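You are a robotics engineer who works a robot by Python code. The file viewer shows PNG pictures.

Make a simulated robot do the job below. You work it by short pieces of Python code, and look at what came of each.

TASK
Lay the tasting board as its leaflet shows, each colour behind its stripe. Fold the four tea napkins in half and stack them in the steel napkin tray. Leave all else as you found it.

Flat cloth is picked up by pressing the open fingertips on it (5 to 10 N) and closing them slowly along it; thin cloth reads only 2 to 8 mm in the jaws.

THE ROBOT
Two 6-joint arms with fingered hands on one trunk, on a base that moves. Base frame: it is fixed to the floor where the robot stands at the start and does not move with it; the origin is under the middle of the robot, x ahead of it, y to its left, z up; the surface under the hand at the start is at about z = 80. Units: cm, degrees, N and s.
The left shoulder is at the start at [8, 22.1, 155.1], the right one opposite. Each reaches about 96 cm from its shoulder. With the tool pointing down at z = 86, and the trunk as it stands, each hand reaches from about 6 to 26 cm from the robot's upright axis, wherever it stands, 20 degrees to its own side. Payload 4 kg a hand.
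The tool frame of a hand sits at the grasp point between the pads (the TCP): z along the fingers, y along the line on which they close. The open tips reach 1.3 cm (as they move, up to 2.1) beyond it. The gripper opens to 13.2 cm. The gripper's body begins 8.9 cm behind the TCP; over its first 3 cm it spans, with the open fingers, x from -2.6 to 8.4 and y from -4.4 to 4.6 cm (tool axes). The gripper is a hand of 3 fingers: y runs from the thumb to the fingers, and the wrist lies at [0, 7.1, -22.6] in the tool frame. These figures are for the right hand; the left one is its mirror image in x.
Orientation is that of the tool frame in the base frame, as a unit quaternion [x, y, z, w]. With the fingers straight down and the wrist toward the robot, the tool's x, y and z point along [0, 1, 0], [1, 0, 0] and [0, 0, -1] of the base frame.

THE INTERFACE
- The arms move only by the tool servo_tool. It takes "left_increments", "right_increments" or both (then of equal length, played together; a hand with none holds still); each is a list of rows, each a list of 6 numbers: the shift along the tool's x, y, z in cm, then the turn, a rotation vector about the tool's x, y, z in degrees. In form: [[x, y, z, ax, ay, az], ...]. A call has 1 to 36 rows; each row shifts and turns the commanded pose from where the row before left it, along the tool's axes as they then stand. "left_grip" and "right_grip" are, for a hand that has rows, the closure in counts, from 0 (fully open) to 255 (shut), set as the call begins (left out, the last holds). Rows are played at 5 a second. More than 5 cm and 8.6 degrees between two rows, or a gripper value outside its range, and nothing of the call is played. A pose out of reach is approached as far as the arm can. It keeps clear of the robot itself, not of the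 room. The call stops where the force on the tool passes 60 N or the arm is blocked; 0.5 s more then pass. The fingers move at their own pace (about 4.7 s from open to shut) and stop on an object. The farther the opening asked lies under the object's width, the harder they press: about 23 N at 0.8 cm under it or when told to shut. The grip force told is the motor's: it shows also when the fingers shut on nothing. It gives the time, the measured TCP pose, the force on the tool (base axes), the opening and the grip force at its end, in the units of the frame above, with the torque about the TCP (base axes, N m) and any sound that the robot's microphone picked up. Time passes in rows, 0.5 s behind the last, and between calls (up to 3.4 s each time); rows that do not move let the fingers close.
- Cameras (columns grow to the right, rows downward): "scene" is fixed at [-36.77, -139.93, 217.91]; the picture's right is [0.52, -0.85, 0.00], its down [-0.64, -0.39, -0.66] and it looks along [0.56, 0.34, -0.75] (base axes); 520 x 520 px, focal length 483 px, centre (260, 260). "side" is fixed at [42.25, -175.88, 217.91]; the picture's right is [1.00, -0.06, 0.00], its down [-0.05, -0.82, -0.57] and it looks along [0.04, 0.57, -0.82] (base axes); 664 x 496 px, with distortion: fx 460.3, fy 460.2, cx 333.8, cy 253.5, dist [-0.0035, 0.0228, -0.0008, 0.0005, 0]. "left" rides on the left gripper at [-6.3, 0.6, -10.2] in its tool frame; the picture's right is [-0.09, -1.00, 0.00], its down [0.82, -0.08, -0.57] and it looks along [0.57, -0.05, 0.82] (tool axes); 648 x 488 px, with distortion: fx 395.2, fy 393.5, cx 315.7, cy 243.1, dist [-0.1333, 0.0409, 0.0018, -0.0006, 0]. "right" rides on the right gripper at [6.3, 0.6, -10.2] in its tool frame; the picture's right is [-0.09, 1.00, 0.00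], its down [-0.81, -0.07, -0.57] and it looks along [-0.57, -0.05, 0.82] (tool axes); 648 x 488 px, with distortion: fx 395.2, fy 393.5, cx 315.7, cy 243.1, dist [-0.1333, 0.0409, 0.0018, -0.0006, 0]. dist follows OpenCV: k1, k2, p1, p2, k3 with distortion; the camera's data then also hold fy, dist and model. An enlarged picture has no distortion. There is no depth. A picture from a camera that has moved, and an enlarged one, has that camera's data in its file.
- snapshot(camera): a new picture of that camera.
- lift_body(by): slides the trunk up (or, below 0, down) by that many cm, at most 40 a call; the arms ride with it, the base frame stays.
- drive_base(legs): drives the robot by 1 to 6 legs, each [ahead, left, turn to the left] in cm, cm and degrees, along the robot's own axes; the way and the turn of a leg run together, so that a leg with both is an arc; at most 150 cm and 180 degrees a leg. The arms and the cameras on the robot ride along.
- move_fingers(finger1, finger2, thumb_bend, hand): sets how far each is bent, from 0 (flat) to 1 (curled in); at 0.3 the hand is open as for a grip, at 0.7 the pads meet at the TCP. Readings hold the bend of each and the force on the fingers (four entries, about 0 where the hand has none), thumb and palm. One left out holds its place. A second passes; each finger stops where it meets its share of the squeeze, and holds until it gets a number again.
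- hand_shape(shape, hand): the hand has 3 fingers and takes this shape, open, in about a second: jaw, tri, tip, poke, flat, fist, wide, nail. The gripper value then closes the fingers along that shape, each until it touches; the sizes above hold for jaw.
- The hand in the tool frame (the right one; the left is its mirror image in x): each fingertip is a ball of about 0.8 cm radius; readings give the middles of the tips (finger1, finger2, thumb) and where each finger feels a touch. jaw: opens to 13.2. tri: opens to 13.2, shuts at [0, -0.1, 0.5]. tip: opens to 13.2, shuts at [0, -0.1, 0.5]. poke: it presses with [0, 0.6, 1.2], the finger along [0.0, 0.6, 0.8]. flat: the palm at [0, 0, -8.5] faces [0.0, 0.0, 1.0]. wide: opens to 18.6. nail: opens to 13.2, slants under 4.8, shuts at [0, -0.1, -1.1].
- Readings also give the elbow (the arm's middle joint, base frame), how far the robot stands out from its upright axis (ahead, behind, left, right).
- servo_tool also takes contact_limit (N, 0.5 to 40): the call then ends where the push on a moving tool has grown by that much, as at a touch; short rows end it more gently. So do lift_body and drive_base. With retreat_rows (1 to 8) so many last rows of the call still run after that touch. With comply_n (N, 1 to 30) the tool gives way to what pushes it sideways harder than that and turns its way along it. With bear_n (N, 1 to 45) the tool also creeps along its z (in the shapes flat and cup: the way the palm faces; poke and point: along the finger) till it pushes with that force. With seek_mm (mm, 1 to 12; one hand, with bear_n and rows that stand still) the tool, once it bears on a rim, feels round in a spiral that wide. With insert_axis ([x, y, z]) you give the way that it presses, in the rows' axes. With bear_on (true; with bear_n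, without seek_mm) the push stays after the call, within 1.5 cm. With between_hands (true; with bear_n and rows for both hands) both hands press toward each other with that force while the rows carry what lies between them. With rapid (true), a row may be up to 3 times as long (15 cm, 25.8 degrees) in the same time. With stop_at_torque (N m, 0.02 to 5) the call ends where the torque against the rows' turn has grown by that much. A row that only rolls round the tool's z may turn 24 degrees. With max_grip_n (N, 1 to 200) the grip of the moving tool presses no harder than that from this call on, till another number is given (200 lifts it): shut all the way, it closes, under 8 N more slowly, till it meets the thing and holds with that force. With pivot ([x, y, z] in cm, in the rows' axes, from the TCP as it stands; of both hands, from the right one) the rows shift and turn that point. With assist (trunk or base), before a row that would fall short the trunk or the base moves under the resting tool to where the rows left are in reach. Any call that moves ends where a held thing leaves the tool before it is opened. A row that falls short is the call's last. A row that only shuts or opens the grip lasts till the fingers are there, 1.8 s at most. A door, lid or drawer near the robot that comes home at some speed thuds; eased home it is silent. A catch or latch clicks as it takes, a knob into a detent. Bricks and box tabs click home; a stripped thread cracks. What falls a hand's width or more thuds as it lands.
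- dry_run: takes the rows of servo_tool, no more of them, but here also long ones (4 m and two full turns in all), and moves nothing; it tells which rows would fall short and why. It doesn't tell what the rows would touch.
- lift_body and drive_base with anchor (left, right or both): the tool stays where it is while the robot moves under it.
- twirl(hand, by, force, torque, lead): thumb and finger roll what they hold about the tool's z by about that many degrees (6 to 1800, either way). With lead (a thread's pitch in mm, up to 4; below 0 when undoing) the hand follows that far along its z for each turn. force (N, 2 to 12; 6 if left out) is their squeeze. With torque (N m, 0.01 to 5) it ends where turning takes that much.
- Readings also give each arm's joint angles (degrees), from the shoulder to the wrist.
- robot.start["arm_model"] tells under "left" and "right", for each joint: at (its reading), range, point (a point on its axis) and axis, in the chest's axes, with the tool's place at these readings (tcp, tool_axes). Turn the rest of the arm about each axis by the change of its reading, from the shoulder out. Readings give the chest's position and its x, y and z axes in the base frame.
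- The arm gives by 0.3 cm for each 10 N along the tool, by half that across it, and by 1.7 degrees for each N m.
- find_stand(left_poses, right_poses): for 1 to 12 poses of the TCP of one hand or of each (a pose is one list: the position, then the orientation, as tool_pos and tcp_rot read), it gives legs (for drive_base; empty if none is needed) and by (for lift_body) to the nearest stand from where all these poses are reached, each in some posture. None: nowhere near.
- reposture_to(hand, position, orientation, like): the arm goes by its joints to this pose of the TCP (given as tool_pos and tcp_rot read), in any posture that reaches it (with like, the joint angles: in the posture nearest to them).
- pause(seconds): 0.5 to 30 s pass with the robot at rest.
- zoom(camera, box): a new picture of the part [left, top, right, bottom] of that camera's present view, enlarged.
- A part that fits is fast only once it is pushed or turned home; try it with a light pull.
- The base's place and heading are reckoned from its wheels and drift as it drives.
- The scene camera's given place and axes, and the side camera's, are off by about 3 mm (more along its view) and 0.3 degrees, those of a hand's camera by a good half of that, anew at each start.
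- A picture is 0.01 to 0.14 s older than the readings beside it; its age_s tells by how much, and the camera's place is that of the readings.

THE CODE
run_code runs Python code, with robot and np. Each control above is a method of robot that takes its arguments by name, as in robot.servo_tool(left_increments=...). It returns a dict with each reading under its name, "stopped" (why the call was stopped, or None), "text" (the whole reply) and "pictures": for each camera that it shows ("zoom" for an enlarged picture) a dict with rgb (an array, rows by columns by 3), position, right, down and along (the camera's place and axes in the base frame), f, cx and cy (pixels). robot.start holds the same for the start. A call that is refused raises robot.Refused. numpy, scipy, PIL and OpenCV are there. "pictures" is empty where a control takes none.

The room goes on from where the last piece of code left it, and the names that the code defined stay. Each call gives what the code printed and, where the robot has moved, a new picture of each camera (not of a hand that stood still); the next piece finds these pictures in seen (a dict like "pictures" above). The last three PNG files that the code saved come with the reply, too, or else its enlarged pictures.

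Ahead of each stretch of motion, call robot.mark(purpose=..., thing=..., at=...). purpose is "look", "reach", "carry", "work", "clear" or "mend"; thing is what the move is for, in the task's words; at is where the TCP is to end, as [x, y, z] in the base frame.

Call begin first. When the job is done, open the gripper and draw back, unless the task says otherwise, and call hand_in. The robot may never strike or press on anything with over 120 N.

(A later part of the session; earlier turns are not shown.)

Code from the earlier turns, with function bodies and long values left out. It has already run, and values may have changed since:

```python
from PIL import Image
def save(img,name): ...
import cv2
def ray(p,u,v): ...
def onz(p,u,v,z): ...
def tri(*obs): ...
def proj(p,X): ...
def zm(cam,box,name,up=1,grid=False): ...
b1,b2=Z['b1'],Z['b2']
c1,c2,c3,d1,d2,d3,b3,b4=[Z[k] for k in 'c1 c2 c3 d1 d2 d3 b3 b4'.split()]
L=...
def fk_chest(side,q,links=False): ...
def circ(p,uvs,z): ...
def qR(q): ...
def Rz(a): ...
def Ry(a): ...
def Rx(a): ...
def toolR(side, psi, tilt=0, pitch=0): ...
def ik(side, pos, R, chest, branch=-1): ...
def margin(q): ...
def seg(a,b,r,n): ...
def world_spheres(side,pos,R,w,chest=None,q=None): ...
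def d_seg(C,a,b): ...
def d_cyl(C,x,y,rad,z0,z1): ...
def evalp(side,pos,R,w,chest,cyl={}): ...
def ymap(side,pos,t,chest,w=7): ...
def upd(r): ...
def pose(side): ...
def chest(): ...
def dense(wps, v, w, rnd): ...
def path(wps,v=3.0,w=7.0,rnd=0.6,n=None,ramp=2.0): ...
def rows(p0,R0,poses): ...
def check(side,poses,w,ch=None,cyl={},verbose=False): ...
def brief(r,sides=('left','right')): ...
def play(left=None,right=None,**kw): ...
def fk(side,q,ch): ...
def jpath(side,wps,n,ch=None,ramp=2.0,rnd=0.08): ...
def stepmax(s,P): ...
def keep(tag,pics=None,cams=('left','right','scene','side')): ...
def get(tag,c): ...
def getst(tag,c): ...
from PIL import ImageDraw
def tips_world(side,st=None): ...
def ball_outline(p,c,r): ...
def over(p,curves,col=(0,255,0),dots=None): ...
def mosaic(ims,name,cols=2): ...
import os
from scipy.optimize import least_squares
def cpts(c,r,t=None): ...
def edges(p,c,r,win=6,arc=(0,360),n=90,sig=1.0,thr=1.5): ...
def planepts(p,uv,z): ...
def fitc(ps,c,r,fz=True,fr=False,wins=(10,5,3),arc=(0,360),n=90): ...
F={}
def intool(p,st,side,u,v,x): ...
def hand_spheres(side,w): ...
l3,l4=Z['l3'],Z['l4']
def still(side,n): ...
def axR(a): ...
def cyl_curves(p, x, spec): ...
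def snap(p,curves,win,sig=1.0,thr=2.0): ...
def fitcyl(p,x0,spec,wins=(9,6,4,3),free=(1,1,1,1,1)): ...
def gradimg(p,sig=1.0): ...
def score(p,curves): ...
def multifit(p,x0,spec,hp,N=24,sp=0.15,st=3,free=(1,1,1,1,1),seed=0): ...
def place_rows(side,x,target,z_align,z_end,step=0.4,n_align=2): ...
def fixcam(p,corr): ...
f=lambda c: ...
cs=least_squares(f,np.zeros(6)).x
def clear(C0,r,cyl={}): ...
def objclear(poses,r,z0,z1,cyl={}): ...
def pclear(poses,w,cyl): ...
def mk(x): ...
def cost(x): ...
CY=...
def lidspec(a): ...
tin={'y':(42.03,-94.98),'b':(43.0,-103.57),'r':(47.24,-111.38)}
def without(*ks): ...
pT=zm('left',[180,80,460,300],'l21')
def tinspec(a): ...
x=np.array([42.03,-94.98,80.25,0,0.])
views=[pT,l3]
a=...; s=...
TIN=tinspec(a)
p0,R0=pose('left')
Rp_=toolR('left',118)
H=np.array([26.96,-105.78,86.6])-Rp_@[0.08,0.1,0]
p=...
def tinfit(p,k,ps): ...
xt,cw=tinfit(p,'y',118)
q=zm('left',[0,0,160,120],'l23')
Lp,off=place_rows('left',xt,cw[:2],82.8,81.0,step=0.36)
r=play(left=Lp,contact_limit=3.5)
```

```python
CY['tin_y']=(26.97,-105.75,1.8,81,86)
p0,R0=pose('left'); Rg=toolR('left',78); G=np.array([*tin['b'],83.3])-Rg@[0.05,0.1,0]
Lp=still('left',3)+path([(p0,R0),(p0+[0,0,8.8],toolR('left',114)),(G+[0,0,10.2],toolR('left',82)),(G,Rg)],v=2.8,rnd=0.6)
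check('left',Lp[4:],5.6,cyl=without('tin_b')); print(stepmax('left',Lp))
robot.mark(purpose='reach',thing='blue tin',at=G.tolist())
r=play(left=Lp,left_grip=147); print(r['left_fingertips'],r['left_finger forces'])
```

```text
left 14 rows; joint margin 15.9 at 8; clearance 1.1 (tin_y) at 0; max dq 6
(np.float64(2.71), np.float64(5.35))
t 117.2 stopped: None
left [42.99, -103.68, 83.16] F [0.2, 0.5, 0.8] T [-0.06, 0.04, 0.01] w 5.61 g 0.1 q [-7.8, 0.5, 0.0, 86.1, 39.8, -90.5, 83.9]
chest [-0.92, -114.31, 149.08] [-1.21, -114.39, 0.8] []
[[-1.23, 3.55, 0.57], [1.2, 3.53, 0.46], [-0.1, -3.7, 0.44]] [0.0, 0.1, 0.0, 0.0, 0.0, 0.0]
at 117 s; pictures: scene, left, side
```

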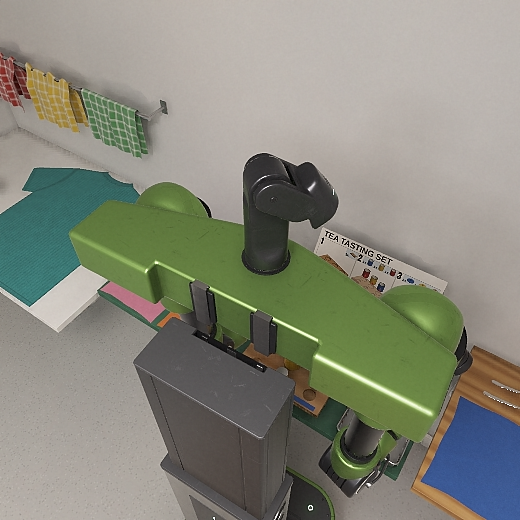

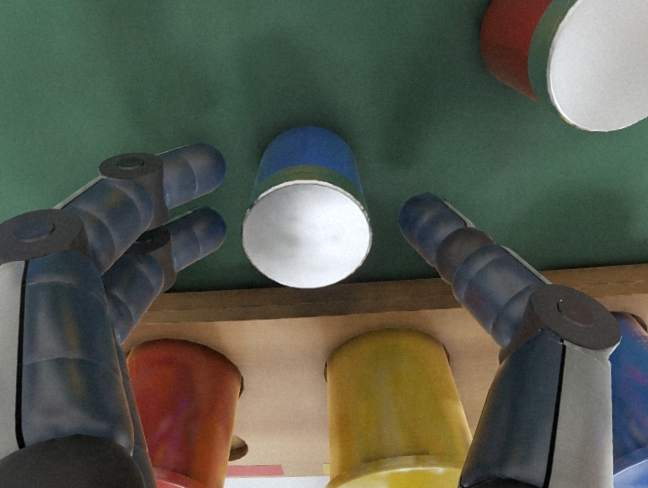

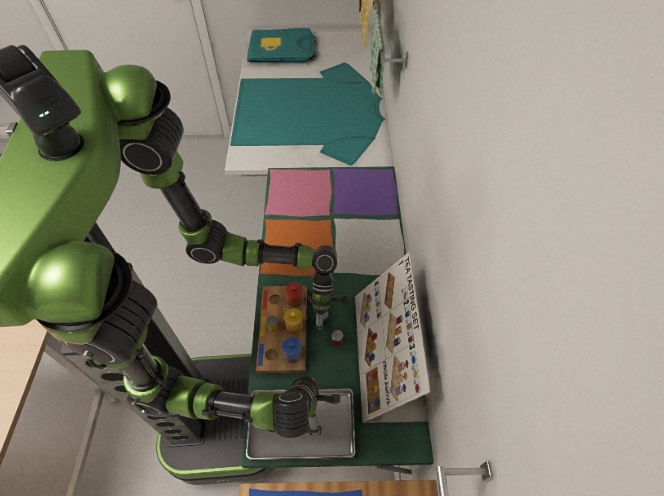

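```python
keep('g_tb')
r=upd(robot.servo_tool(left_increments=[[0]*6]*2,left_grip=255,max_grip_n=10)); brief(r,['left']); print(r['left_fingertips'],r['left_finger forces'])
p0,R0=pose('left'); Rp_=toolR('left',68); H=np.array([26.57,-115.52,86.5])-Rp_@[0.0,0.08,0]
Lp=path([(p0,R0),(p0+[0,0,11.2],R0),(H+[1.5,1.0,8.1],Rp_),(H+[0,0,5],Rp_),(H,Rp_)],v=2.8,rnd=0.55)
check('left',Lp,3.4,cyl=without('tin_b')); print(objclear([(p+[0,0,-1.3],R) for p,R in Lp],1.8,-0.01,0,without('tin_b')))
if 2.3<r['left_width']<3.7:
    robot.mark(purpose='carry',thing='blue tin',at=[H[0],H[1],84.6])
    r=play(left=Lp); print(r['left_fingertips'],r['left_finger forces'])
    p=zm('left',[180,80,460,300],'l24'); os.remove('l24.png'); xt,cw=tinfit(p,'b',68)
```

```text
t 119.2 stopped: None
left [43.07, -103.7, 83.2] F [-0.3, 0.2, 0.7] T [-0.01, -0.04, 0.03] w 2.98 g 10.1 q [-7.8, 0.6, 0.0, 86.0, 39.9, -90.5, 83.9]
chest [-0.91, -114.31, 149.08] [-1.21, -114.39, 0.8] []
[[-1.2, 2.18, 0.45], [1.12, 2.2, 0.53], [0.02, -2.31, 0.25]] [4.7, 5.0, 0.0, 0.0, 9.8, 0.0]
left 16 rows; joint margin 11.1 at 5; clearance 1.2 (cup_b) at 13; max dq 5
{'wall': 28.8, 'leaf': 9.3, 'railL': 81.9, 'railR': 59.0, 'cup_r': 6.9, 'cup_b': 1.9, 'cup_y': 2.9, 'tin_y': 6.3, 'tin_r': 5.1, 'knob_b': 2.9, 'knob_y': 2.5, 'knob_r': 9.1}
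t 122.8 stopped: None
left [26.59, -115.65, 86.54] F [-0.3, 0.2, 0.0] T [-0.02, -0.05, 0.02] w 2.94 g 10.0 q [-37.6, -14.9, 0.0, 106.6, 39.1, -81.9, 102.8]
chest [-0.98, -114.33, 149.08] [-1.21, -114.39, 0.8] []
[[-1.2, 2.18, 0.45], [1.12, 2.2, 0.53], [0.02, -2.31, 0.25]] [4.7, 4.9, 0.0, 0.0, 9.7, 0.0]
  score 4.28 [  26.67 -115.55   83.62] [-0.92  1.37] 0.39
  score 4.27 [  26.67 -115.55   83.62] [-0.91  1.37] 0.33
  score 4.27 [  26.67 -115.55   83.62] [-0.9   1.36] 0.44
well [  26.64 -115.57   82.25] 0.007193339210674998
at 123 s; pictures: scene, left, side, m.png
```

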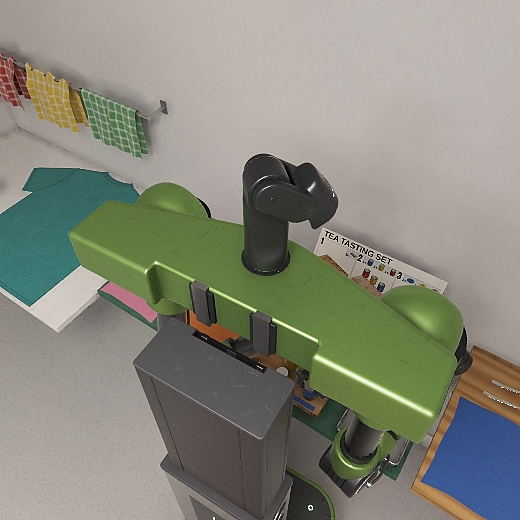

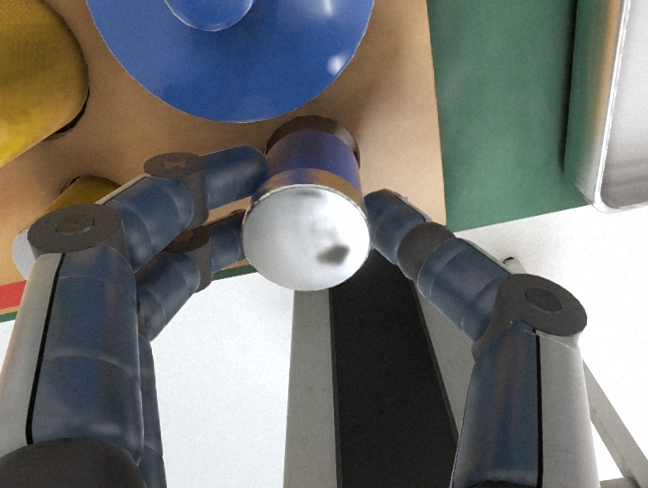

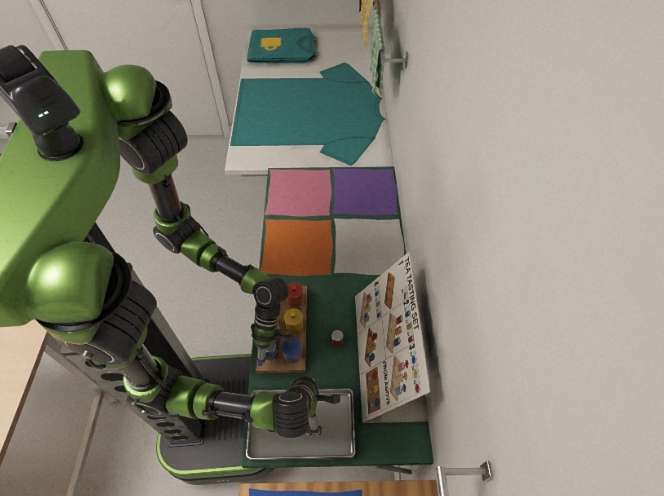

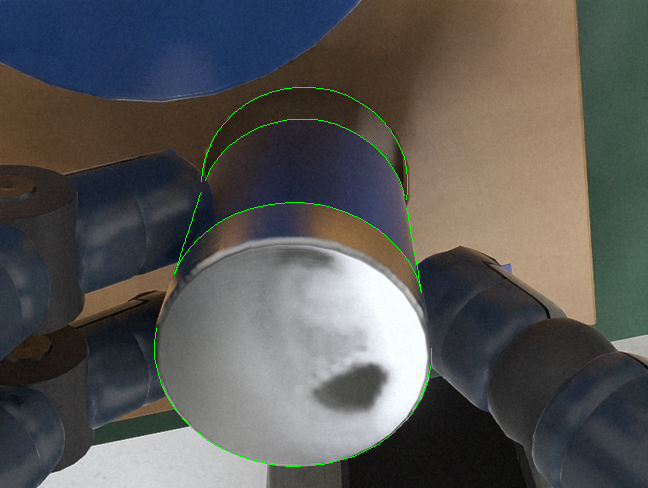

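```python
Lp,off=place_rows('left',xt,cw[:2],82.8,81.0,step=0.36)
r=play(left=Lp,contact_limit=3.5); b=pose('left')[0]-off; print('tin base',b, r['left_finger forces'])
if b[2]<81.85:
    CY['tin_b']=(26.62,-115.55,1.8,81,86)
    p0,R0=pose('left'); Rg=toolR('left',100); G=np.array([*tin['r'],83.3])-Rg@[0.05,0.1,0]
    Lp=still('left',3)+path([(p0,R0),(p0+[0,0,8.8],toolR('left',72)),(G+[-3,-0.5,10.2],toolR('left',96)),(G+[0,0,5],Rg),(G,Rg)],v=2.8,rnd=0.6)
    check('left',Lp[4:],5.6,cyl=without('tin_r')); print(stepmax('left',Lp))
    robot.mark(purpose='reach',thing='red tin',at=G.tolist())
    r=play(left=Lp,left_grip=147); print(r['left_fingertips'],r['left_finger forces'])
```

```text
t 124.8 stopped: stopped in row 7 (left hand): the force on the tool changed by as much as was asked; the commanded pose now lies on the row's line, as far along as the tool got
left [26.49, -115.73, 84.54] F [-0.2, 0.2, 0.7] T [-0.09, 0.05, 0.0] w 2.94 g 10.7 q [-39.2, -15.0, 0.0, 103.7, 37.5, -78.1, 101.8]
chest [-0.96, -114.34, 149.07] [-1.21, -114.39, 0.8] []
tin base [  26.64 -115.58   81.62] [4.8, 5.0, 0.0, 0.1, 9.5, 0.1]
left 15 rows; joint margin 26.6 at 4; clearance 1.0 (tin_b) at 0; max dq 5
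(np.float64(2.72), np.float64(3.58))
t 130.1 stopped: None
left [47.3, -111.48, 83.29] F [0.1, 0.4, 0.5] T [-0.05, 0.03, 0.02] w 5.55 g 0.1 q [-18.2, 5.5, 0.0, 80.4, 37.7, -69.6, 108.7]
chest [-0.9, -114.34, 149.08] [-1.21, -114.39, 0.8] []
[[-1.16, 3.61, 0.47], [1.22, 3.54, 0.5], [-0.01, -3.68, 0.39]] [0.1, 0.0, 0.0, 0.1, 0.0, 0.0]
at 130 s; pictures: scene, left, side
```

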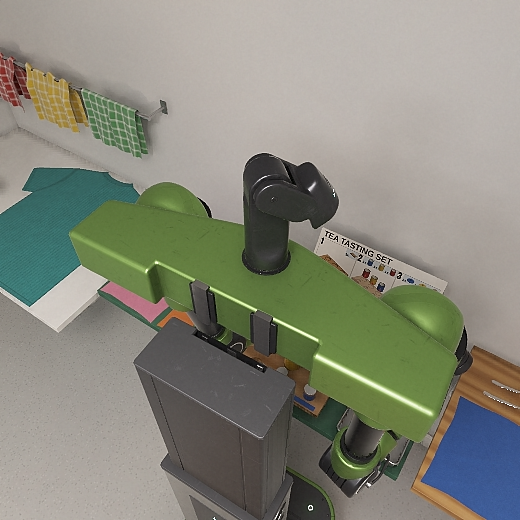

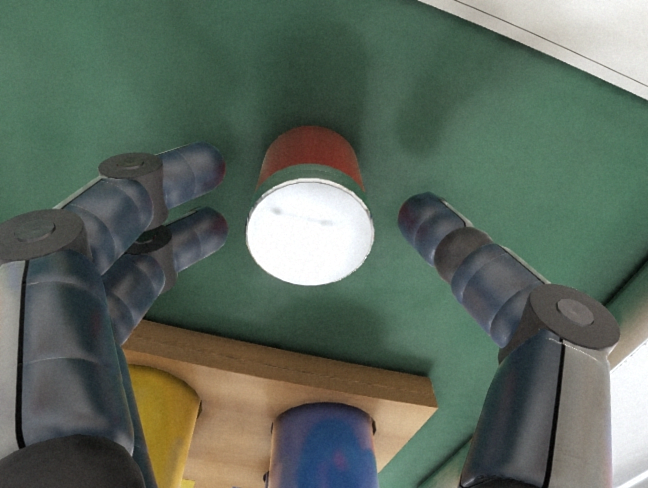

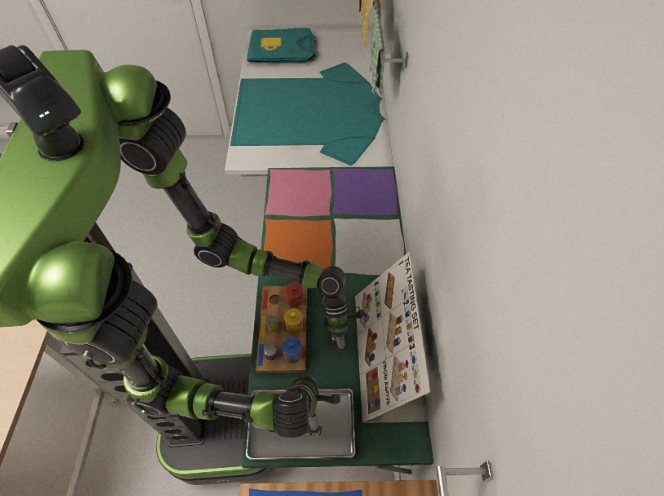

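```python
keep('g_tr')
r=upd(robot.servo_tool(left_increments=[[0]*6]*2,left_grip=255,max_grip_n=10)); brief(r,['left']); print(r['left_fingertips'],r['left_finger forces'])
p0,R0=pose('left'); Rp_=toolR('left',116); H=np.array([27.33,-96.02,86.5])-Rp_@[0.0,0.08,0]
Lp=path([(p0,R0),(p0+[-1,0.7,6],R0),(p0+[-6,4.5,11.0],toolR('left',105)),(H+[1.5,-1.0,8.1],Rp_),(H+[0,0,5],Rp_),(H,Rp_)],v=2.8,rnd=0.55)
check('left',Lp,3.4,cyl=without('tin_r')); print(objclear([(p+[0,0,-1.3],R) for p,R in Lp],1.8,-0.01,0,without('tin_r')))
if 2.3<r['left_width']<3.7:
    robot.mark(purpose='carry',thing='red tin',at=[H[0],H[1],84.6])
    r=play(left=Lp); print(r['left_fingertips'],r['left_finger forces'])
    p=zm('left',[180,80,460,300],'l25'); os.remove('l25.png'); xt,cw=tinfit(p,'r',116)
```

```text
t 132.2 stopped: None
left [47.28, -111.48, 83.27] F [0.2, 0.0, 0.5] T [0.01, 0.04, 0.0] w 2.98 g 9.8 q [-18.2, 5.5, 0.0, 80.4, 37.8, -69.5, 108.6]
chest [-0.89, -114.34, 149.08] [-1.21, -114.39, 0.8] []
[[-1.15, 2.32, 0.46], [1.25, 2.22, 0.49], [0.0, -2.16, 0.38]] [4.7, 3.3, 0.0, 0.0, 8.2, 0.0]
left 16 rows; joint margin 18.4 at 11; clearance 1.9 (cup_r) at 15; max dq 6
{'wall': 24.4, 'leaf': 5.0, 'railL': 81.3, 'railR': 57.3, 'cup_r': 1.9, 'cup_b': 8.0, 'cup_y': 2.9, 'tin_y': 6.1, 'tin_b': 13.9, 'knob_b': 9.7, 'knob_y': 2.8, 'knob_r': 2.8}
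t 135.9 stopped: None
left [27.33, -96.13, 86.5] F [-0.4, 0.5, 0.3] T [-0.08, -0.05, 0.02] w 2.98 g 10.4 q [6.4, -31.2, 0.0, 117.6, 38.8, -75.1, 102.5]
chest [-1.03, -114.3, 149.08] [-1.21, -114.39, 0.8] []
[[-1.15, 2.32, 0.46], [1.25, 2.22, 0.49], [0.0, -2.16, 0.38]] [5.2, 3.9, 0.0, 0.1, 9.3, 0.1]
  score 4.41 [ 27.36 -95.96  83.56] [-0.92  0.93] 0.37
  score 4.41 [ 27.36 -95.96  83.56] [-0.92  0.93] 0.31
  score 4.41 [ 27.36 -95.96  83.56] [-0.92  0.92] 0.44
well [ 27.39 -95.98  82.25] 0.0070975293106078086
at 136 s; pictures: scene, left, side, m.png
```

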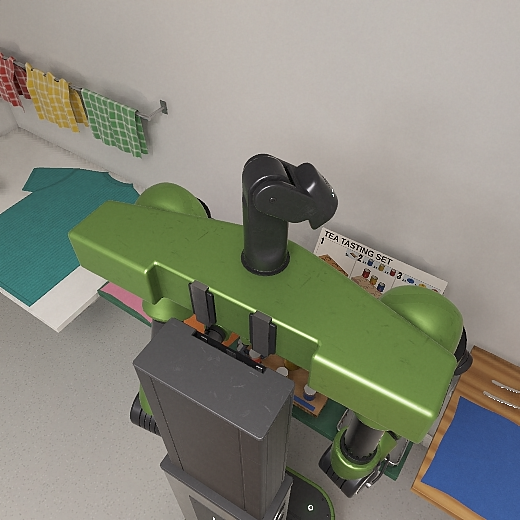

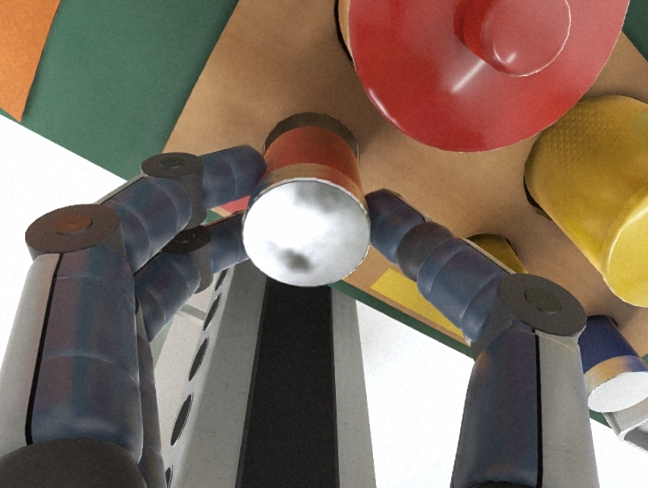

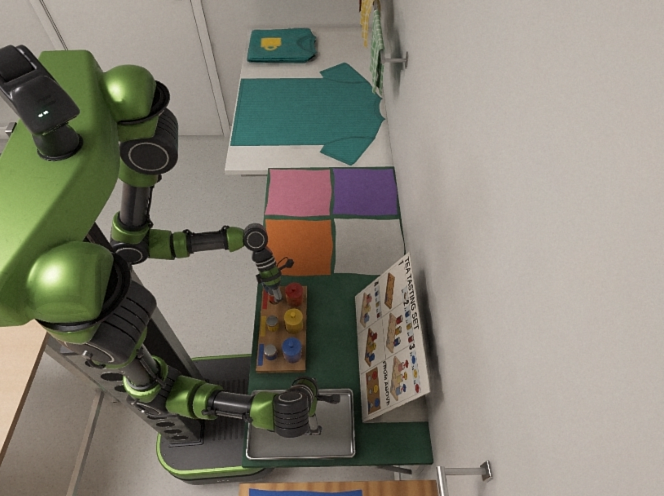

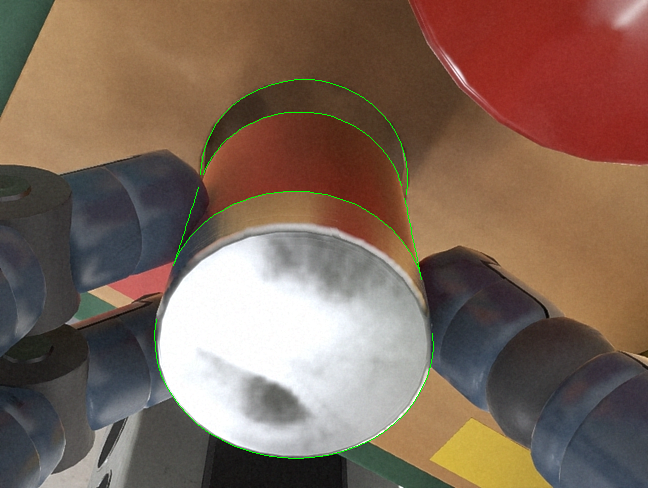

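```python
Lp,off=place_rows('left',xt,cw[:2],82.8,81.0,step=0.36)
r=play(left=Lp,contact_limit=3.5); b=pose('left')[0]-off; print('tin base',b, r['left_finger forces'])
CY['tin_r']=(27.37,-95.98,1.8,81,86)
```

```text
t 138.0 stopped: stopped in row 7 (left hand): the force on the tool changed by as much as was asked; the commanded pose now lies on the row's line, as far along as the tool got
left [27.3, -96.2, 84.58] F [0.1, 0.4, 0.7] T [-0.04, 0.01, 0.02] w 3.01 g 10.5 q [5.6, -31.2, 0.0, 114.4, 39.0, -71.3, 100.4]
chest [-1.01, -114.3, 149.07] [-1.21, -114.39, 0.8] []
tin base [ 27.37 -95.98  81.65] [6.2, 4.1, 0.1, 0.0, 10.0, 0.0]
at 138 s; pictures: scene, left, side
```

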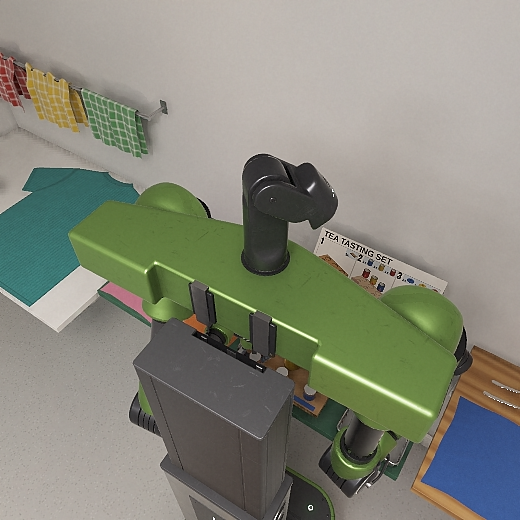

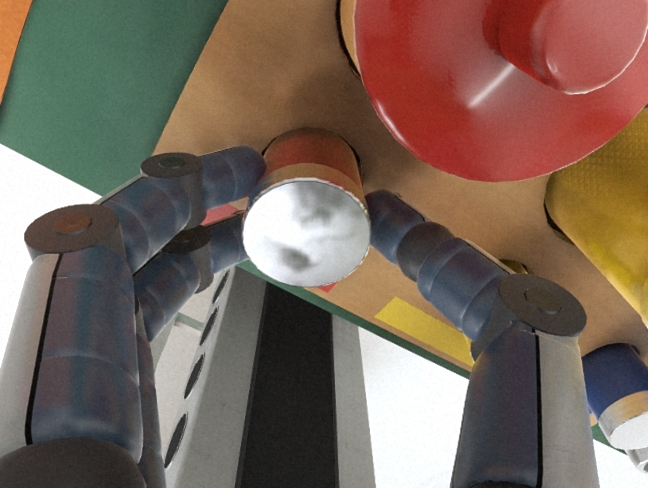

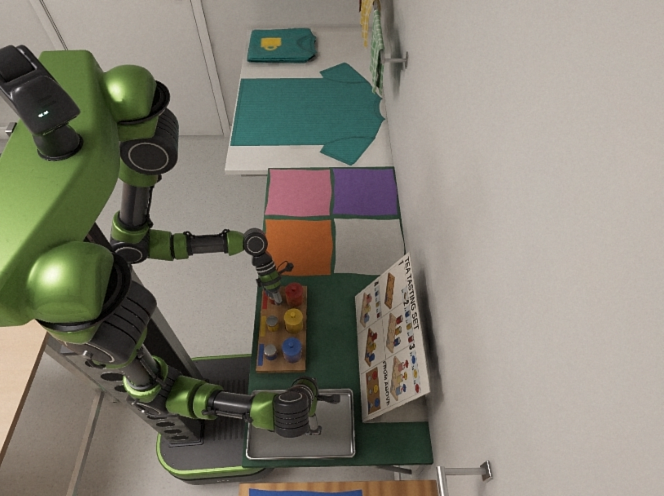

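```python
def armgap(L,Rr,ch,w=3):
    ql=ik('left',*L,ch); qr=ik('right',*Rr,ch)
    if ql is None or qr is None: return -99
    A,ra=world_spheres('left',*L,w,ch,ql); B,rb=world_spheres('right',*Rr,w,ch,qr)
    return (np.linalg.norm(A[:,None]-B[None],axis=2)-ra[:,None]-rb[None]).min()
TH=-3.0
def pair(c,z,lean=0,half=9.8,far='right',th=TH):
    # c: middle (x,y); lean>0: both bodies lean to -y
    u=np.array([np.cos(np.radians(th)),np.sin(np.radians(th)),0]); m=np.array([c[0],c[1],z]); s=1 if far=='left' else -1
    return (m+s*half*u,toolR('left',90+th,0,-lean)),(m-s*half*u,toolR('right',-90+th,0,lean))
def pm(P,ch): return round(margin(ik('left',*P[0],ch))),round(margin(ik('right',*P[1],ch))),round(float(armgap(*P,ch)))
for far in ('right','left'):
  for h in (149,155):
    print('far',far,'h',h)
    for dy in (-20,-10,0,10,20):
        ch=(-1,-dy,h,0); ch2=(9,-dy,h,0)
        print('  pair at y%+d'%dy,'pick',pm(pair((35,0),81.5,far=far),ch),'up',pm(pair((35.5,0),103,far=far),ch),'lay',pm(pair((35.5,0),84,35,far=far),ch),'mid',pm(pair((35.5,0),92,20,far=far),ch),'far pick',pm(pair((55,0),81.5,far=far),ch2),'far up',pm(pair((45.5,0),103,far=far),ch2))
```

```text
far right h 149
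  pair at y-20 pick (35, 26, 3) up (20, 0, -3) lay (17, 10, -5) mid (19, 9, -2) far pick (42, 32, 4) far up (20, 0, -3)
  pair at y-10 pick (43, 36, 6) up (21, 9, 1) lay (21, 22, -1) mid (24, 21, 3) far pick (50, 39, 6) far up (21, 9, 1)
  pair at y+0 pick (45, 46, 6) up (11, 17, 6) lay (28, 36, 4) mid (27, 34, 6) far pick (45, 34, 6) far up (11, 17, 6)
  pair at y+10 pick (39, 48, 6) up (5, 25, 6) lay (32, 46, 6) mid (23, 46, 6) far pick (34, 19, 6) far up (5, 25, 6)
  pair at y+20 pick (21, 30, 6) up (-7, 33, 6) lay (33, 35, 6) mid (19, 46, 6) far pick (21, -99, -99) far up (-7, 33, 6)
far right h 155
  pair at y-20 pick (29, 35, 5) up (24, 7, -1) lay (9, 16, 0) mid (21, 14, -3) far pick (30, 19, 6) far up (24, 7, -1)
  pair at y-10 pick (35, 44, 6) up (28, 16, 3) lay (22, 26, 2) mid (26, 26, 3) far pick (41, 19, 6) far up (28, 16, 3)
  pair at y+0 pick (42, 43, 6) up (19, 25, 6) lay (29, 30, 5) mid (36, 39, 6) far pick (50, 8, 6) far up (19, 25, 6)
  pair at y+10 pick (43, 31, 6) up (14, 33, 6) lay (41, 25, 6) mid (33, 51, 6) far pick (42, -99, -99) far up (14, 33, 6)
  pair at y+20 pick (29, -99, -99) up (1, 38, 6) lay (42, 4, 6) mid (28, 40, 6) far pick (29, -99, -99) far up (1, 38, 6)
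far left h 149
  pair at y-20 pick (25, 26, 6) up (31, -2, 6) lay (-99, -5, -99) mid (34, -2, 6) far pick (-99, 26, -99) far up (31, -2, 6)
  pair at y-10 pick (45, 38, 6) up (23, 5, 6) lay (21, 15, 6) mid (31, 23, 6) far pick (12, 39, 6) far up (23, 5, 6)
  pair at y+0 pick (43, 45, 6) up (15, 11, 4) lay (35, 41, 6) mid (24, 28, 6) far pick (31, 50, 6) far up (15, 11, 4)
  pair at y+10 pick (34, 35, 6) up (6, 20, 0) lay (31, 36, 6) mid (19, 34, 5) far pick (37, 45, 6) far up (6, 20, 0)
  pair at y+20 pick (24, 26, 2) up (-3, 14, -4) lay (29, 21, 6) mid (14, 33, 2) far pick (29, 38, 3) far up (-3, 14, -4)
far left h 155
  pair at y-20 pick (-99, 33, -99) up (39, 7, 6) lay (-99, 0, -99) mid (16, 4, 6) far pick (-99, 34, -99) far up (39, 7, 6)
  pair at y-10 pick (26, 42, 6) up (31, 13, 6) lay (-99, 19, -99) mid (41, 27, 6) far pick (-99, 47, -99) far up (31, 13, 6)
  pair at y+0 pick (40, 37, 6) up (23, 19, 6) lay (28, 45, 6) mid (34, 40, 6) far pick (-99, 45, -99) far up (23, 19, 6)
  pair at y+10 pick (42, 30, 6) up (14, 24, 2) lay (42, 36, 6) mid (28, 34, 6) far pick (15, 36, 6) far up (14, 24, 2)
  pair at y+20 pick (33, 25, 4) up (4, 17, -2) lay (39, 22, 6) mid (23, 26, 5) far pick (16, 27, 6) far up (4, 17, -2)
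at 138 s; pictures: none, as the robot has not moved
```

```python
zm('side',[252,208,342,282],'n1'); zm('side',[328,208,412,282],'n2')
pt=get('cups','right')
# bundle the start scene view into the present frame
obs=[(b1,(167.5,134.5),F['Wr']),(b1,(285,202.5),F['Wy']),(b1,(408,273.5),F['Wb']),(b1,(115,203),F['wr']),(b1,(233.5,274.5),F['wy']),(b1,(358.5,349.5),F['wb']),
 (b3,(78.5,230),(51.98,-89.49,82.6)),(b3,(229,339),(49.49,-102.16,82.6)),(b3,(445.5,475),(47.5,-118.22,82.6)),(b3,(187,72),(65.0,-90.5,86.3)),(c1,(345.5,167),(67.5,-142.9,86.4)),(c1,(275.5,300),(57.25,-142.2,86.4))]
f=lambda c:np.r_[np.concatenate([proj(fixcam(p,c),X)[0]-uv for p,uv,X in obs]),(c[:3]-[0.2,3,0])/[1,1,.4],c[3:]/0.008]
csn=least_squares(f,np.zeros(6)).x; print(csn[:3],np.degrees(csn[3:]),np.abs(f(csn)).max())
for k,o in L.items():
    if k[:2] in ('pi','or','wh','pu','ta'):
        a=fixcam(o[0][0],csn); b=fixcam(o[1][0],cs); print(k,*tri((a,*o[0][1:]),(b,*o[1][1:])),onz(a,*o[0][1:],80.4)[:2],onz(b,*o[1][1:],80.4)[:2])
d2f=fixcam(d2,cs); d3f=fixcam(d3,csn)
for a,b in (((85,91),(73,335)),((549,83),(236,37)),((562,398),(461,153)),((60,402),(307,479))): print('tray',*tri((d2f,*a),(d3f,*b)))
```

```text
[0.27 3.69 0.29] [-0.18  0.06 -0.05] 2.4701604129808743
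pink nl [ 24.25 -32.34  79.91] [0.03, 0.03] [ 24.01 -32.74] [ 24.32 -32.8 ]
pink nr [ 22.82 -57.07  80.38] [0.09, 0.09] [ 22.86 -56.99] [ 22.8 -57.2]
pink fr [ 47.78 -58.61  80.01] [0.08, 0.08] [ 47.6  -58.74] [ 47.74 -59.02]
pink fl [ 49.24 -33.82  79.61] [0.03, 0.03] [ 48.73 -34.44] [ 49.21 -34.59]
or nl [ 23.06 -59.47  80.34] [0.03, 0.03] [ 23.05 -59.48] [ 23.06 -59.56]
or nr [ 21.72 -84.04  80.41] [0.0, 0.0] [ 21.72 -84.03] [ 21.72 -84.04]
or fr [ 46.61 -85.61  79.74] [0.01, 0.01] [ 46.21 -85.86] [ 46.6  -86.02]
or fl [ 48.15 -60.86  79.68] [0.06, 0.06] [ 47.75 -61.18] [ 48.1  -61.51]
wh nl [ 49.26 -60.41  80.02] [0.04, 0.04] [ 48.99 -60.66] [ 49.25 -60.68]
wh nr [ 47.81 -85.24  80.14] [0.04, 0.04] [ 47.67 -85.3 ] [ 47.78 -85.44]
wh fl [ 74.47 -61.95  79.4 ] [0.1, 0.1] [ 73.58 -62.59] [ 74.29 -62.63]
pu nr [ 48.99 -58.26  80.31] [0.02, 0.02] [ 48.92 -58.33] [ 48.99 -58.31]
pu fr [ 73.92 -59.9   80.  ] [0.02, 0.02] [ 73.62 -60.1 ] [ 73.81 -60.26]
pu fl [ 75.74 -34.76  79.6 ] [0.05, 0.05] [ 75.14 -35.29] [ 75.53 -35.63]
table fl [ 76.31 -33.68  79.63] [0.01, 0.01] [ 75.67 -34.27] [ 76.13 -34.44]
table nl [ 23.49 -31.4   79.68] [0.06, 0.06] [ 23.14 -32.01] [ 23.6  -32.06]
table fr [  71.39 -149.04   80.24] [0.03, 0.03] [  71.28 -149.  ] [  71.34 -149.09]
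table nr [  18.95 -147.03   81.98] [0.08, 0.08] [  19.63 -147.08] [  18.64 -146.81]
tray [  21.33 -127.27   83.16] [0.14, 0.14]
tray [  50.23 -128.11   82.46] [0.06, 0.06]
tray [  49.44 -146.56   83.  ] [0.07, 0.07]
tray [  20.61 -145.13   83.02] [0.07, 0.07]
at 138 s; pictures: n1.png, n2.png
```

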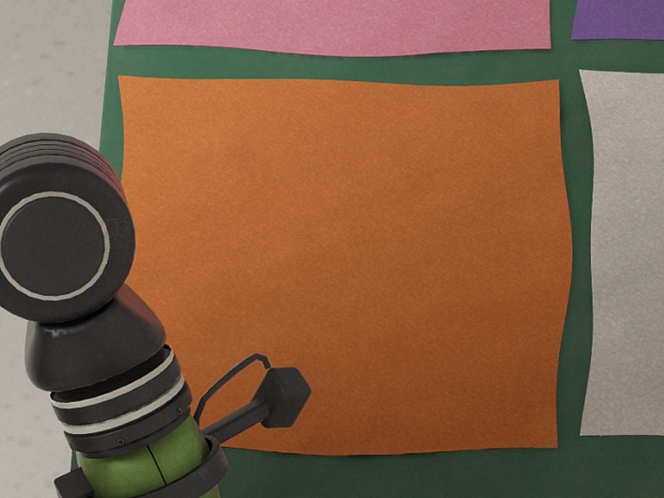

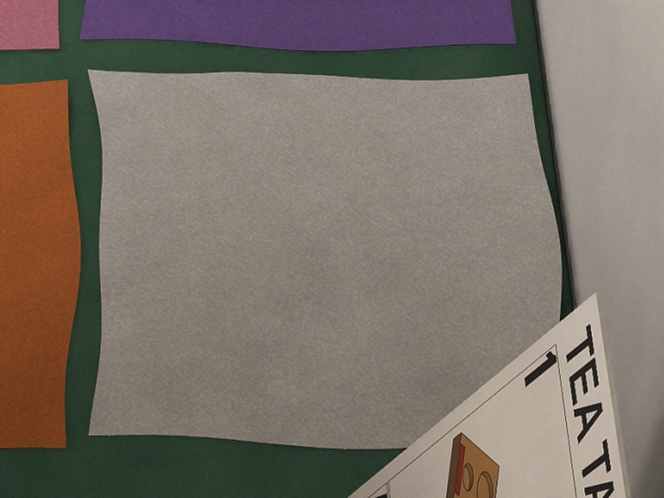

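```python
def ortho(p,x0,x1,y0,y1,z,s=10):
    # top view: up = +x, left = +y
    xs=x1-(np.arange(int((x1-x0)*s))+.5)/s; ys=y1-(np.arange(int((y1-y0)*s))+.5)/s
    X,Y=np.meshgrid(xs,ys,indexing='ij'); P=np.c_[X.ravel(),Y.ravel(),np.full(X.size,z)]
    U=proj(p,P); d=(P-p['position'])@p['along']; c=(P-p['position']); r2=((c@p['right'])**2+(c@p['down'])**2)/np.maximum(d,1e-6)**2
    U[(d<=0)|(r2>2.2)]=-10
    U=U.reshape(*X.shape,2).astype(np.float32)-0.5
    return cv2.remap(np.ascontiguousarray(p['rgb']),U[...,0],U[...,1],cv2.INTER_LINEAR),xs,ys
def gridim(im,xs,ys,step=5,col=(255,255,255)):
    I=Image.fromarray(im).copy(); dr=ImageDraw.Draw(I); s=1/(xs[0]-xs[1])
    for x in np.arange(np.ceil(xs[-1]/step)*step,xs[0],step):
        for y in np.arange(np.ceil(ys[-1]/step)*step,ys[0],step):
            u,v=(ys[0]-y)*s,(xs[0]-x)*s; dr.line([u-3,v,u+3,v],fill=col); dr.line([u,v-3,u,v+3],fill=col)
        dr.text((2,(xs[0]-x)*s-5),'%g'%x,fill=(255,255,0))
    for y in np.arange(np.ceil(ys[-1]/step)*step,ys[0],step): dr.text(((ys[0]-y)*s-10,2),'%g'%y,fill=(255,255,0))
    return I
pf=fixcam(zm('side',[245,155,415,285],'n3'),cs); os.remove('n3.png')
ims=[]
for p in (fixcam(get('pre','scene'),csn),fixcam(d1,cs)):
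    im,xs,ys=ortho(p,18,80,-92,-28,80.1,s=10); ims.append(gridim(im,xs,ys))
mosaic(ims,'m.png')
```

```text
at 138 s; pictures: m.png
```

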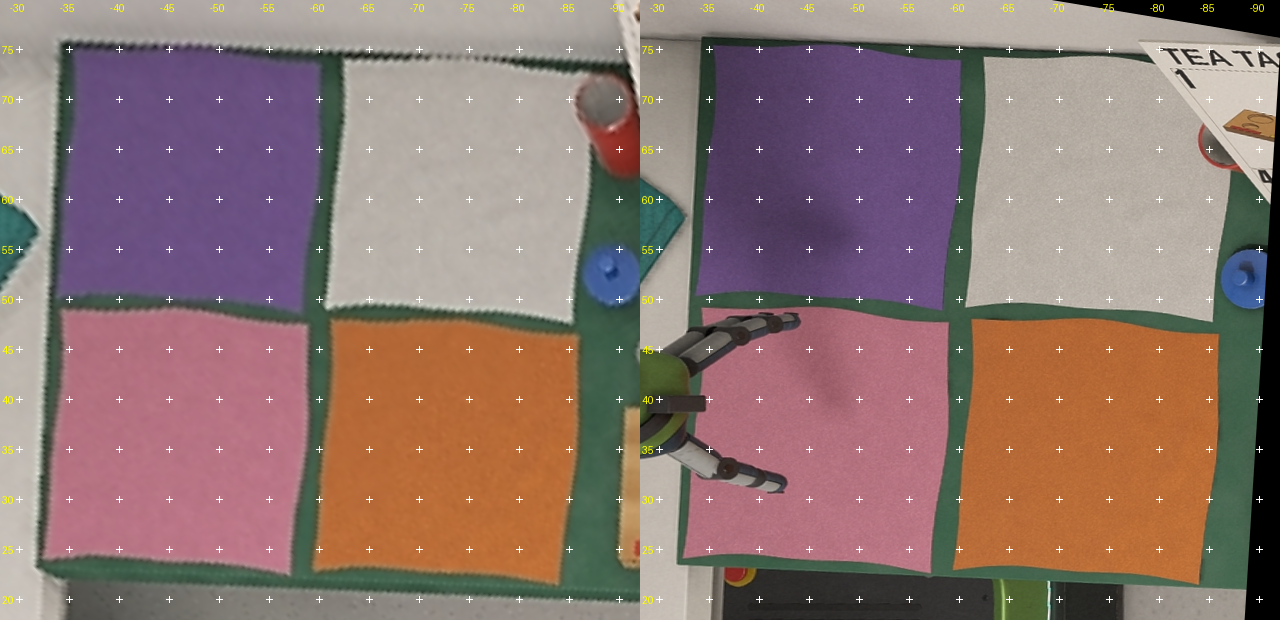

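```python
def both(Lw,Rw,v=3.0,w=7.0,rnd=0.6,ramp=2.0):
    n=max(len(path(Lw,v,w,rnd,ramp=ramp)),len(path(Rw,v,w,rnd,ramp=ramp)))
    return path(Lw,v,w,rnd,n=n,ramp=ramp),path(Rw,v,w,rnd,n=n,ramp=ramp)
def check2(Lp,Rp,w=3,cyl={}):
    check('left',Lp,w,cyl=cyl); check('right',Rp,w,cyl=cyl); ch=chest()
    print('arm gap %.1f'%min(armgap(a,b,ch,w) for a,b in zip(Lp,Rp)),stepmax('left',Lp),stepmax('right',Rp))
PL,PR=pair((35.5,-110),95.5,th=-3.5)
p0,R0=pose('left')
Lp,Rp=both([(p0,R0),(p0+[0,0,8.5],toolR('left',110)),PL],[pose('right'),PR],v=2.8)
Lp=still('left',3)+Lp; Rp=still('right',3)+Rp
check2(Lp[4:],Rp[4:],6.5,CY)
d=robot.dry_run(left_increments=rows(*pose('left'),Lp),right_increments=rows(*pose('right'),Rp)); print(d['text'])
if 'every row is in reach' in d['text']:
    robot.mark(purpose='clear',thing='red tin',at=PL[0].tolist())
    r=play(Lp,Rp,left_grip=129,right_grip=129,max_grip_n=200)
```

```text
left 12 rows; joint margin 17.9 at 7; clearance 1.3 (tin_r) at 0; max dq 5
right 12 rows; joint margin 13.3 at 0; clearance 8.9 (cup_b) at 9; max dq 5
arm gap 5.9 (np.float64(2.0), np.float64(3.48)) (np.float64(2.55), np.float64(0.93))
every row is in reach
left fingertips at the last pose, as now bent (base frame): [[27.1, -107.2, 94.9], [24.7, -107.2, 94.9], [25.6, -111.6, 95.1]]
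right fingertips at the last pose, as now bent (base frame): [[46.2, -114.9, 95.0], [43.8, -114.7, 95.0], [45.6, -106.2, 95.1]]
t 142.8 stopped: None
left [25.7, -109.4, 95.44] F [0.1, 0.7, 0.0] T [-0.12, 0.02, 0.0] w 6.42 g 0.0 q [-28.7, -24.5, 0.0, 128.6, 35.9, -85.8, 117.8]
right [45.21, -110.54, 95.54] F [0.7, -0.1, 0.3] T [0.01, 0.1, 0.02] w 6.45 g 0.1 q [-25.6, 6.3, 0.0, 99.9, 34.1, -84.5, 123.2]
chest [-0.96, -114.24, 149.08] [-1.22, -114.39, 0.8] []
at 143 s; pictures: scene, right, left, side
```

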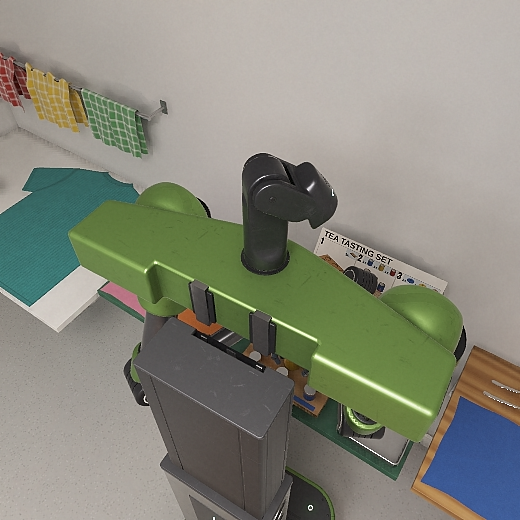

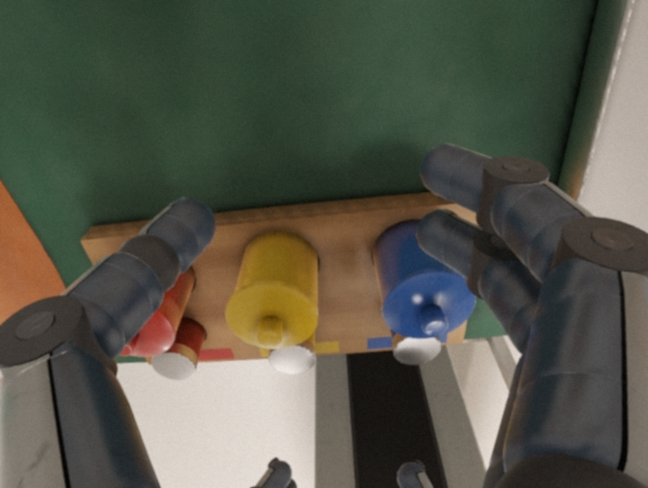

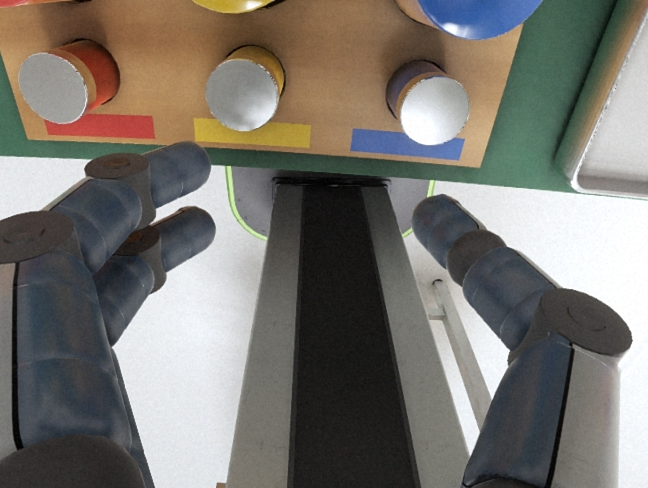

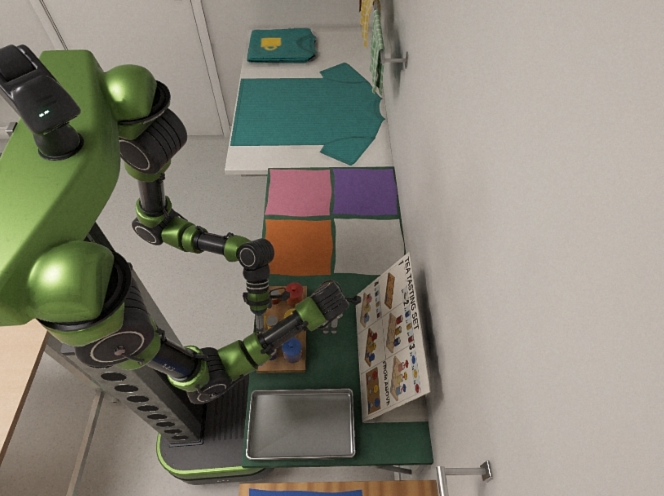

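```python
keep('board')
robot.mark(purpose='reach',thing='orange tea napkin',at=[35.1,-72.9,81.6])
r=upd(robot.drive_base(legs=[[0,37,0]])); brief(r)
```

```text
t 145.4 stopped: None
left [25.23, -74.05, 95.46] F [-0.3, 0.6, -0.2] T [-0.1, -0.03, 0.01] w 6.42 g 0.1 q [-28.6, -24.5, 0.0, 128.6, 35.9, -85.8, 117.7]
right [44.82, -75.24, 95.51] F [0.2, 0.1, 0.2] T [-0.02, 0.04, 0.02] w 6.45 g 0.1 q [-25.6, 6.5, 0.0, 99.7, 34.0, -84.6, 123.2]
chest [-1.43, -78.97, 149.08] [-1.73, -78.95, 0.9] []
at 145 s; pictures: scene, right, left, side
```

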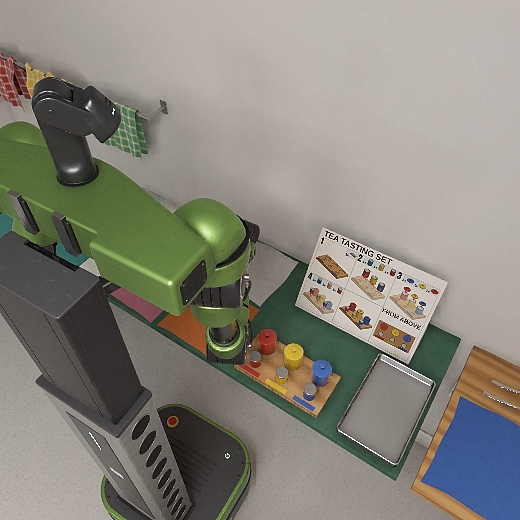

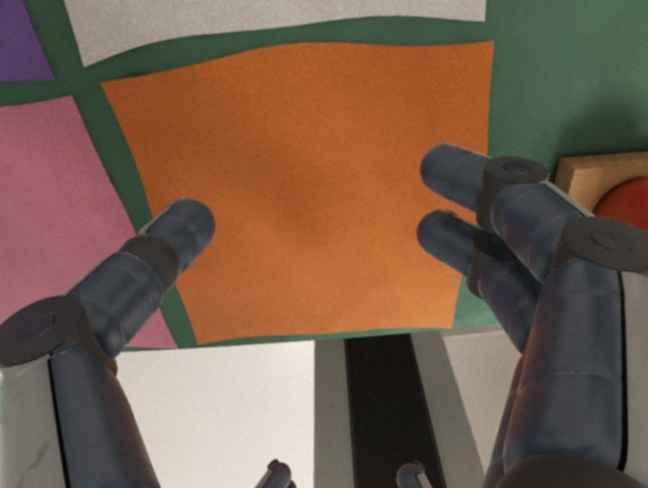

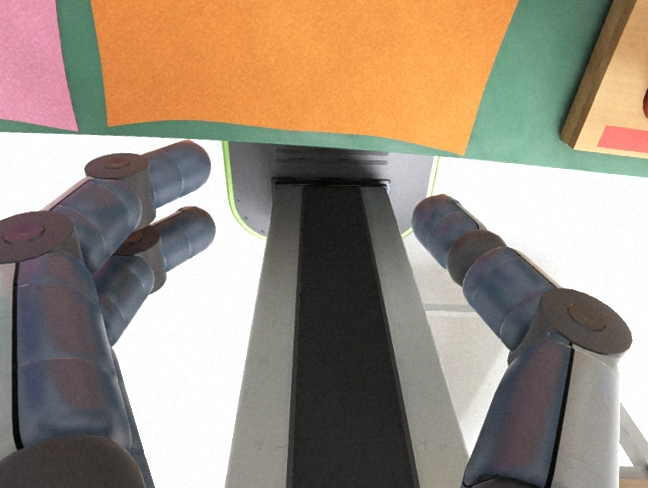

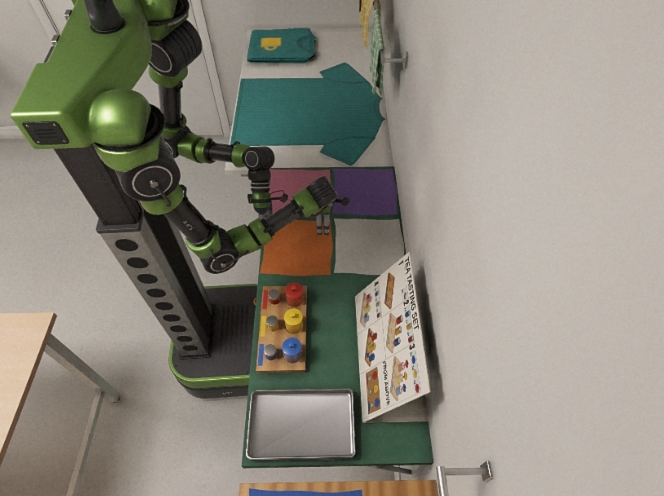

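```python
keep('o_hov')
pr_,pl_=seen['right'],seen['left']
print(tri((pr_,198,344),(pl_,108,126)),tri((pr_,452,328),(pl_,465,155)))
Cn={'fl':onz(pr_,102,84,80.45),'fr':onz(pr_,494,41,80.45),'nl':onz(pl_,108,126,80.35),'nr':onz(pl_,465,155,80.35)}; print(Cn)
ims=[]
for p in (pr_,pl_):
    im,xs,ys=ortho(p,18,52,-92,-55,80.4,s=16); ims.append(gridim(im,xs,ys))
mosaic(ims,'m.png')
zm('scene',[235,320,345,420],'bd')
```

```text
(array([ 22.91, -60.  ,  80.1 ]), [0.0, 0.0]) (array([ 21.53, -84.77,  80.22]), [0.07, 0.07])
{'fl': array([ 48.02, -61.91,  80.45]), 'fr': array([ 46.69, -86.46,  80.45]), 'nl': array([ 22.99, -60.13,  80.35]), 'nr': array([ 21.6 , -84.64,  80.35])}
at 145 s; pictures: m.png, bd.png
```

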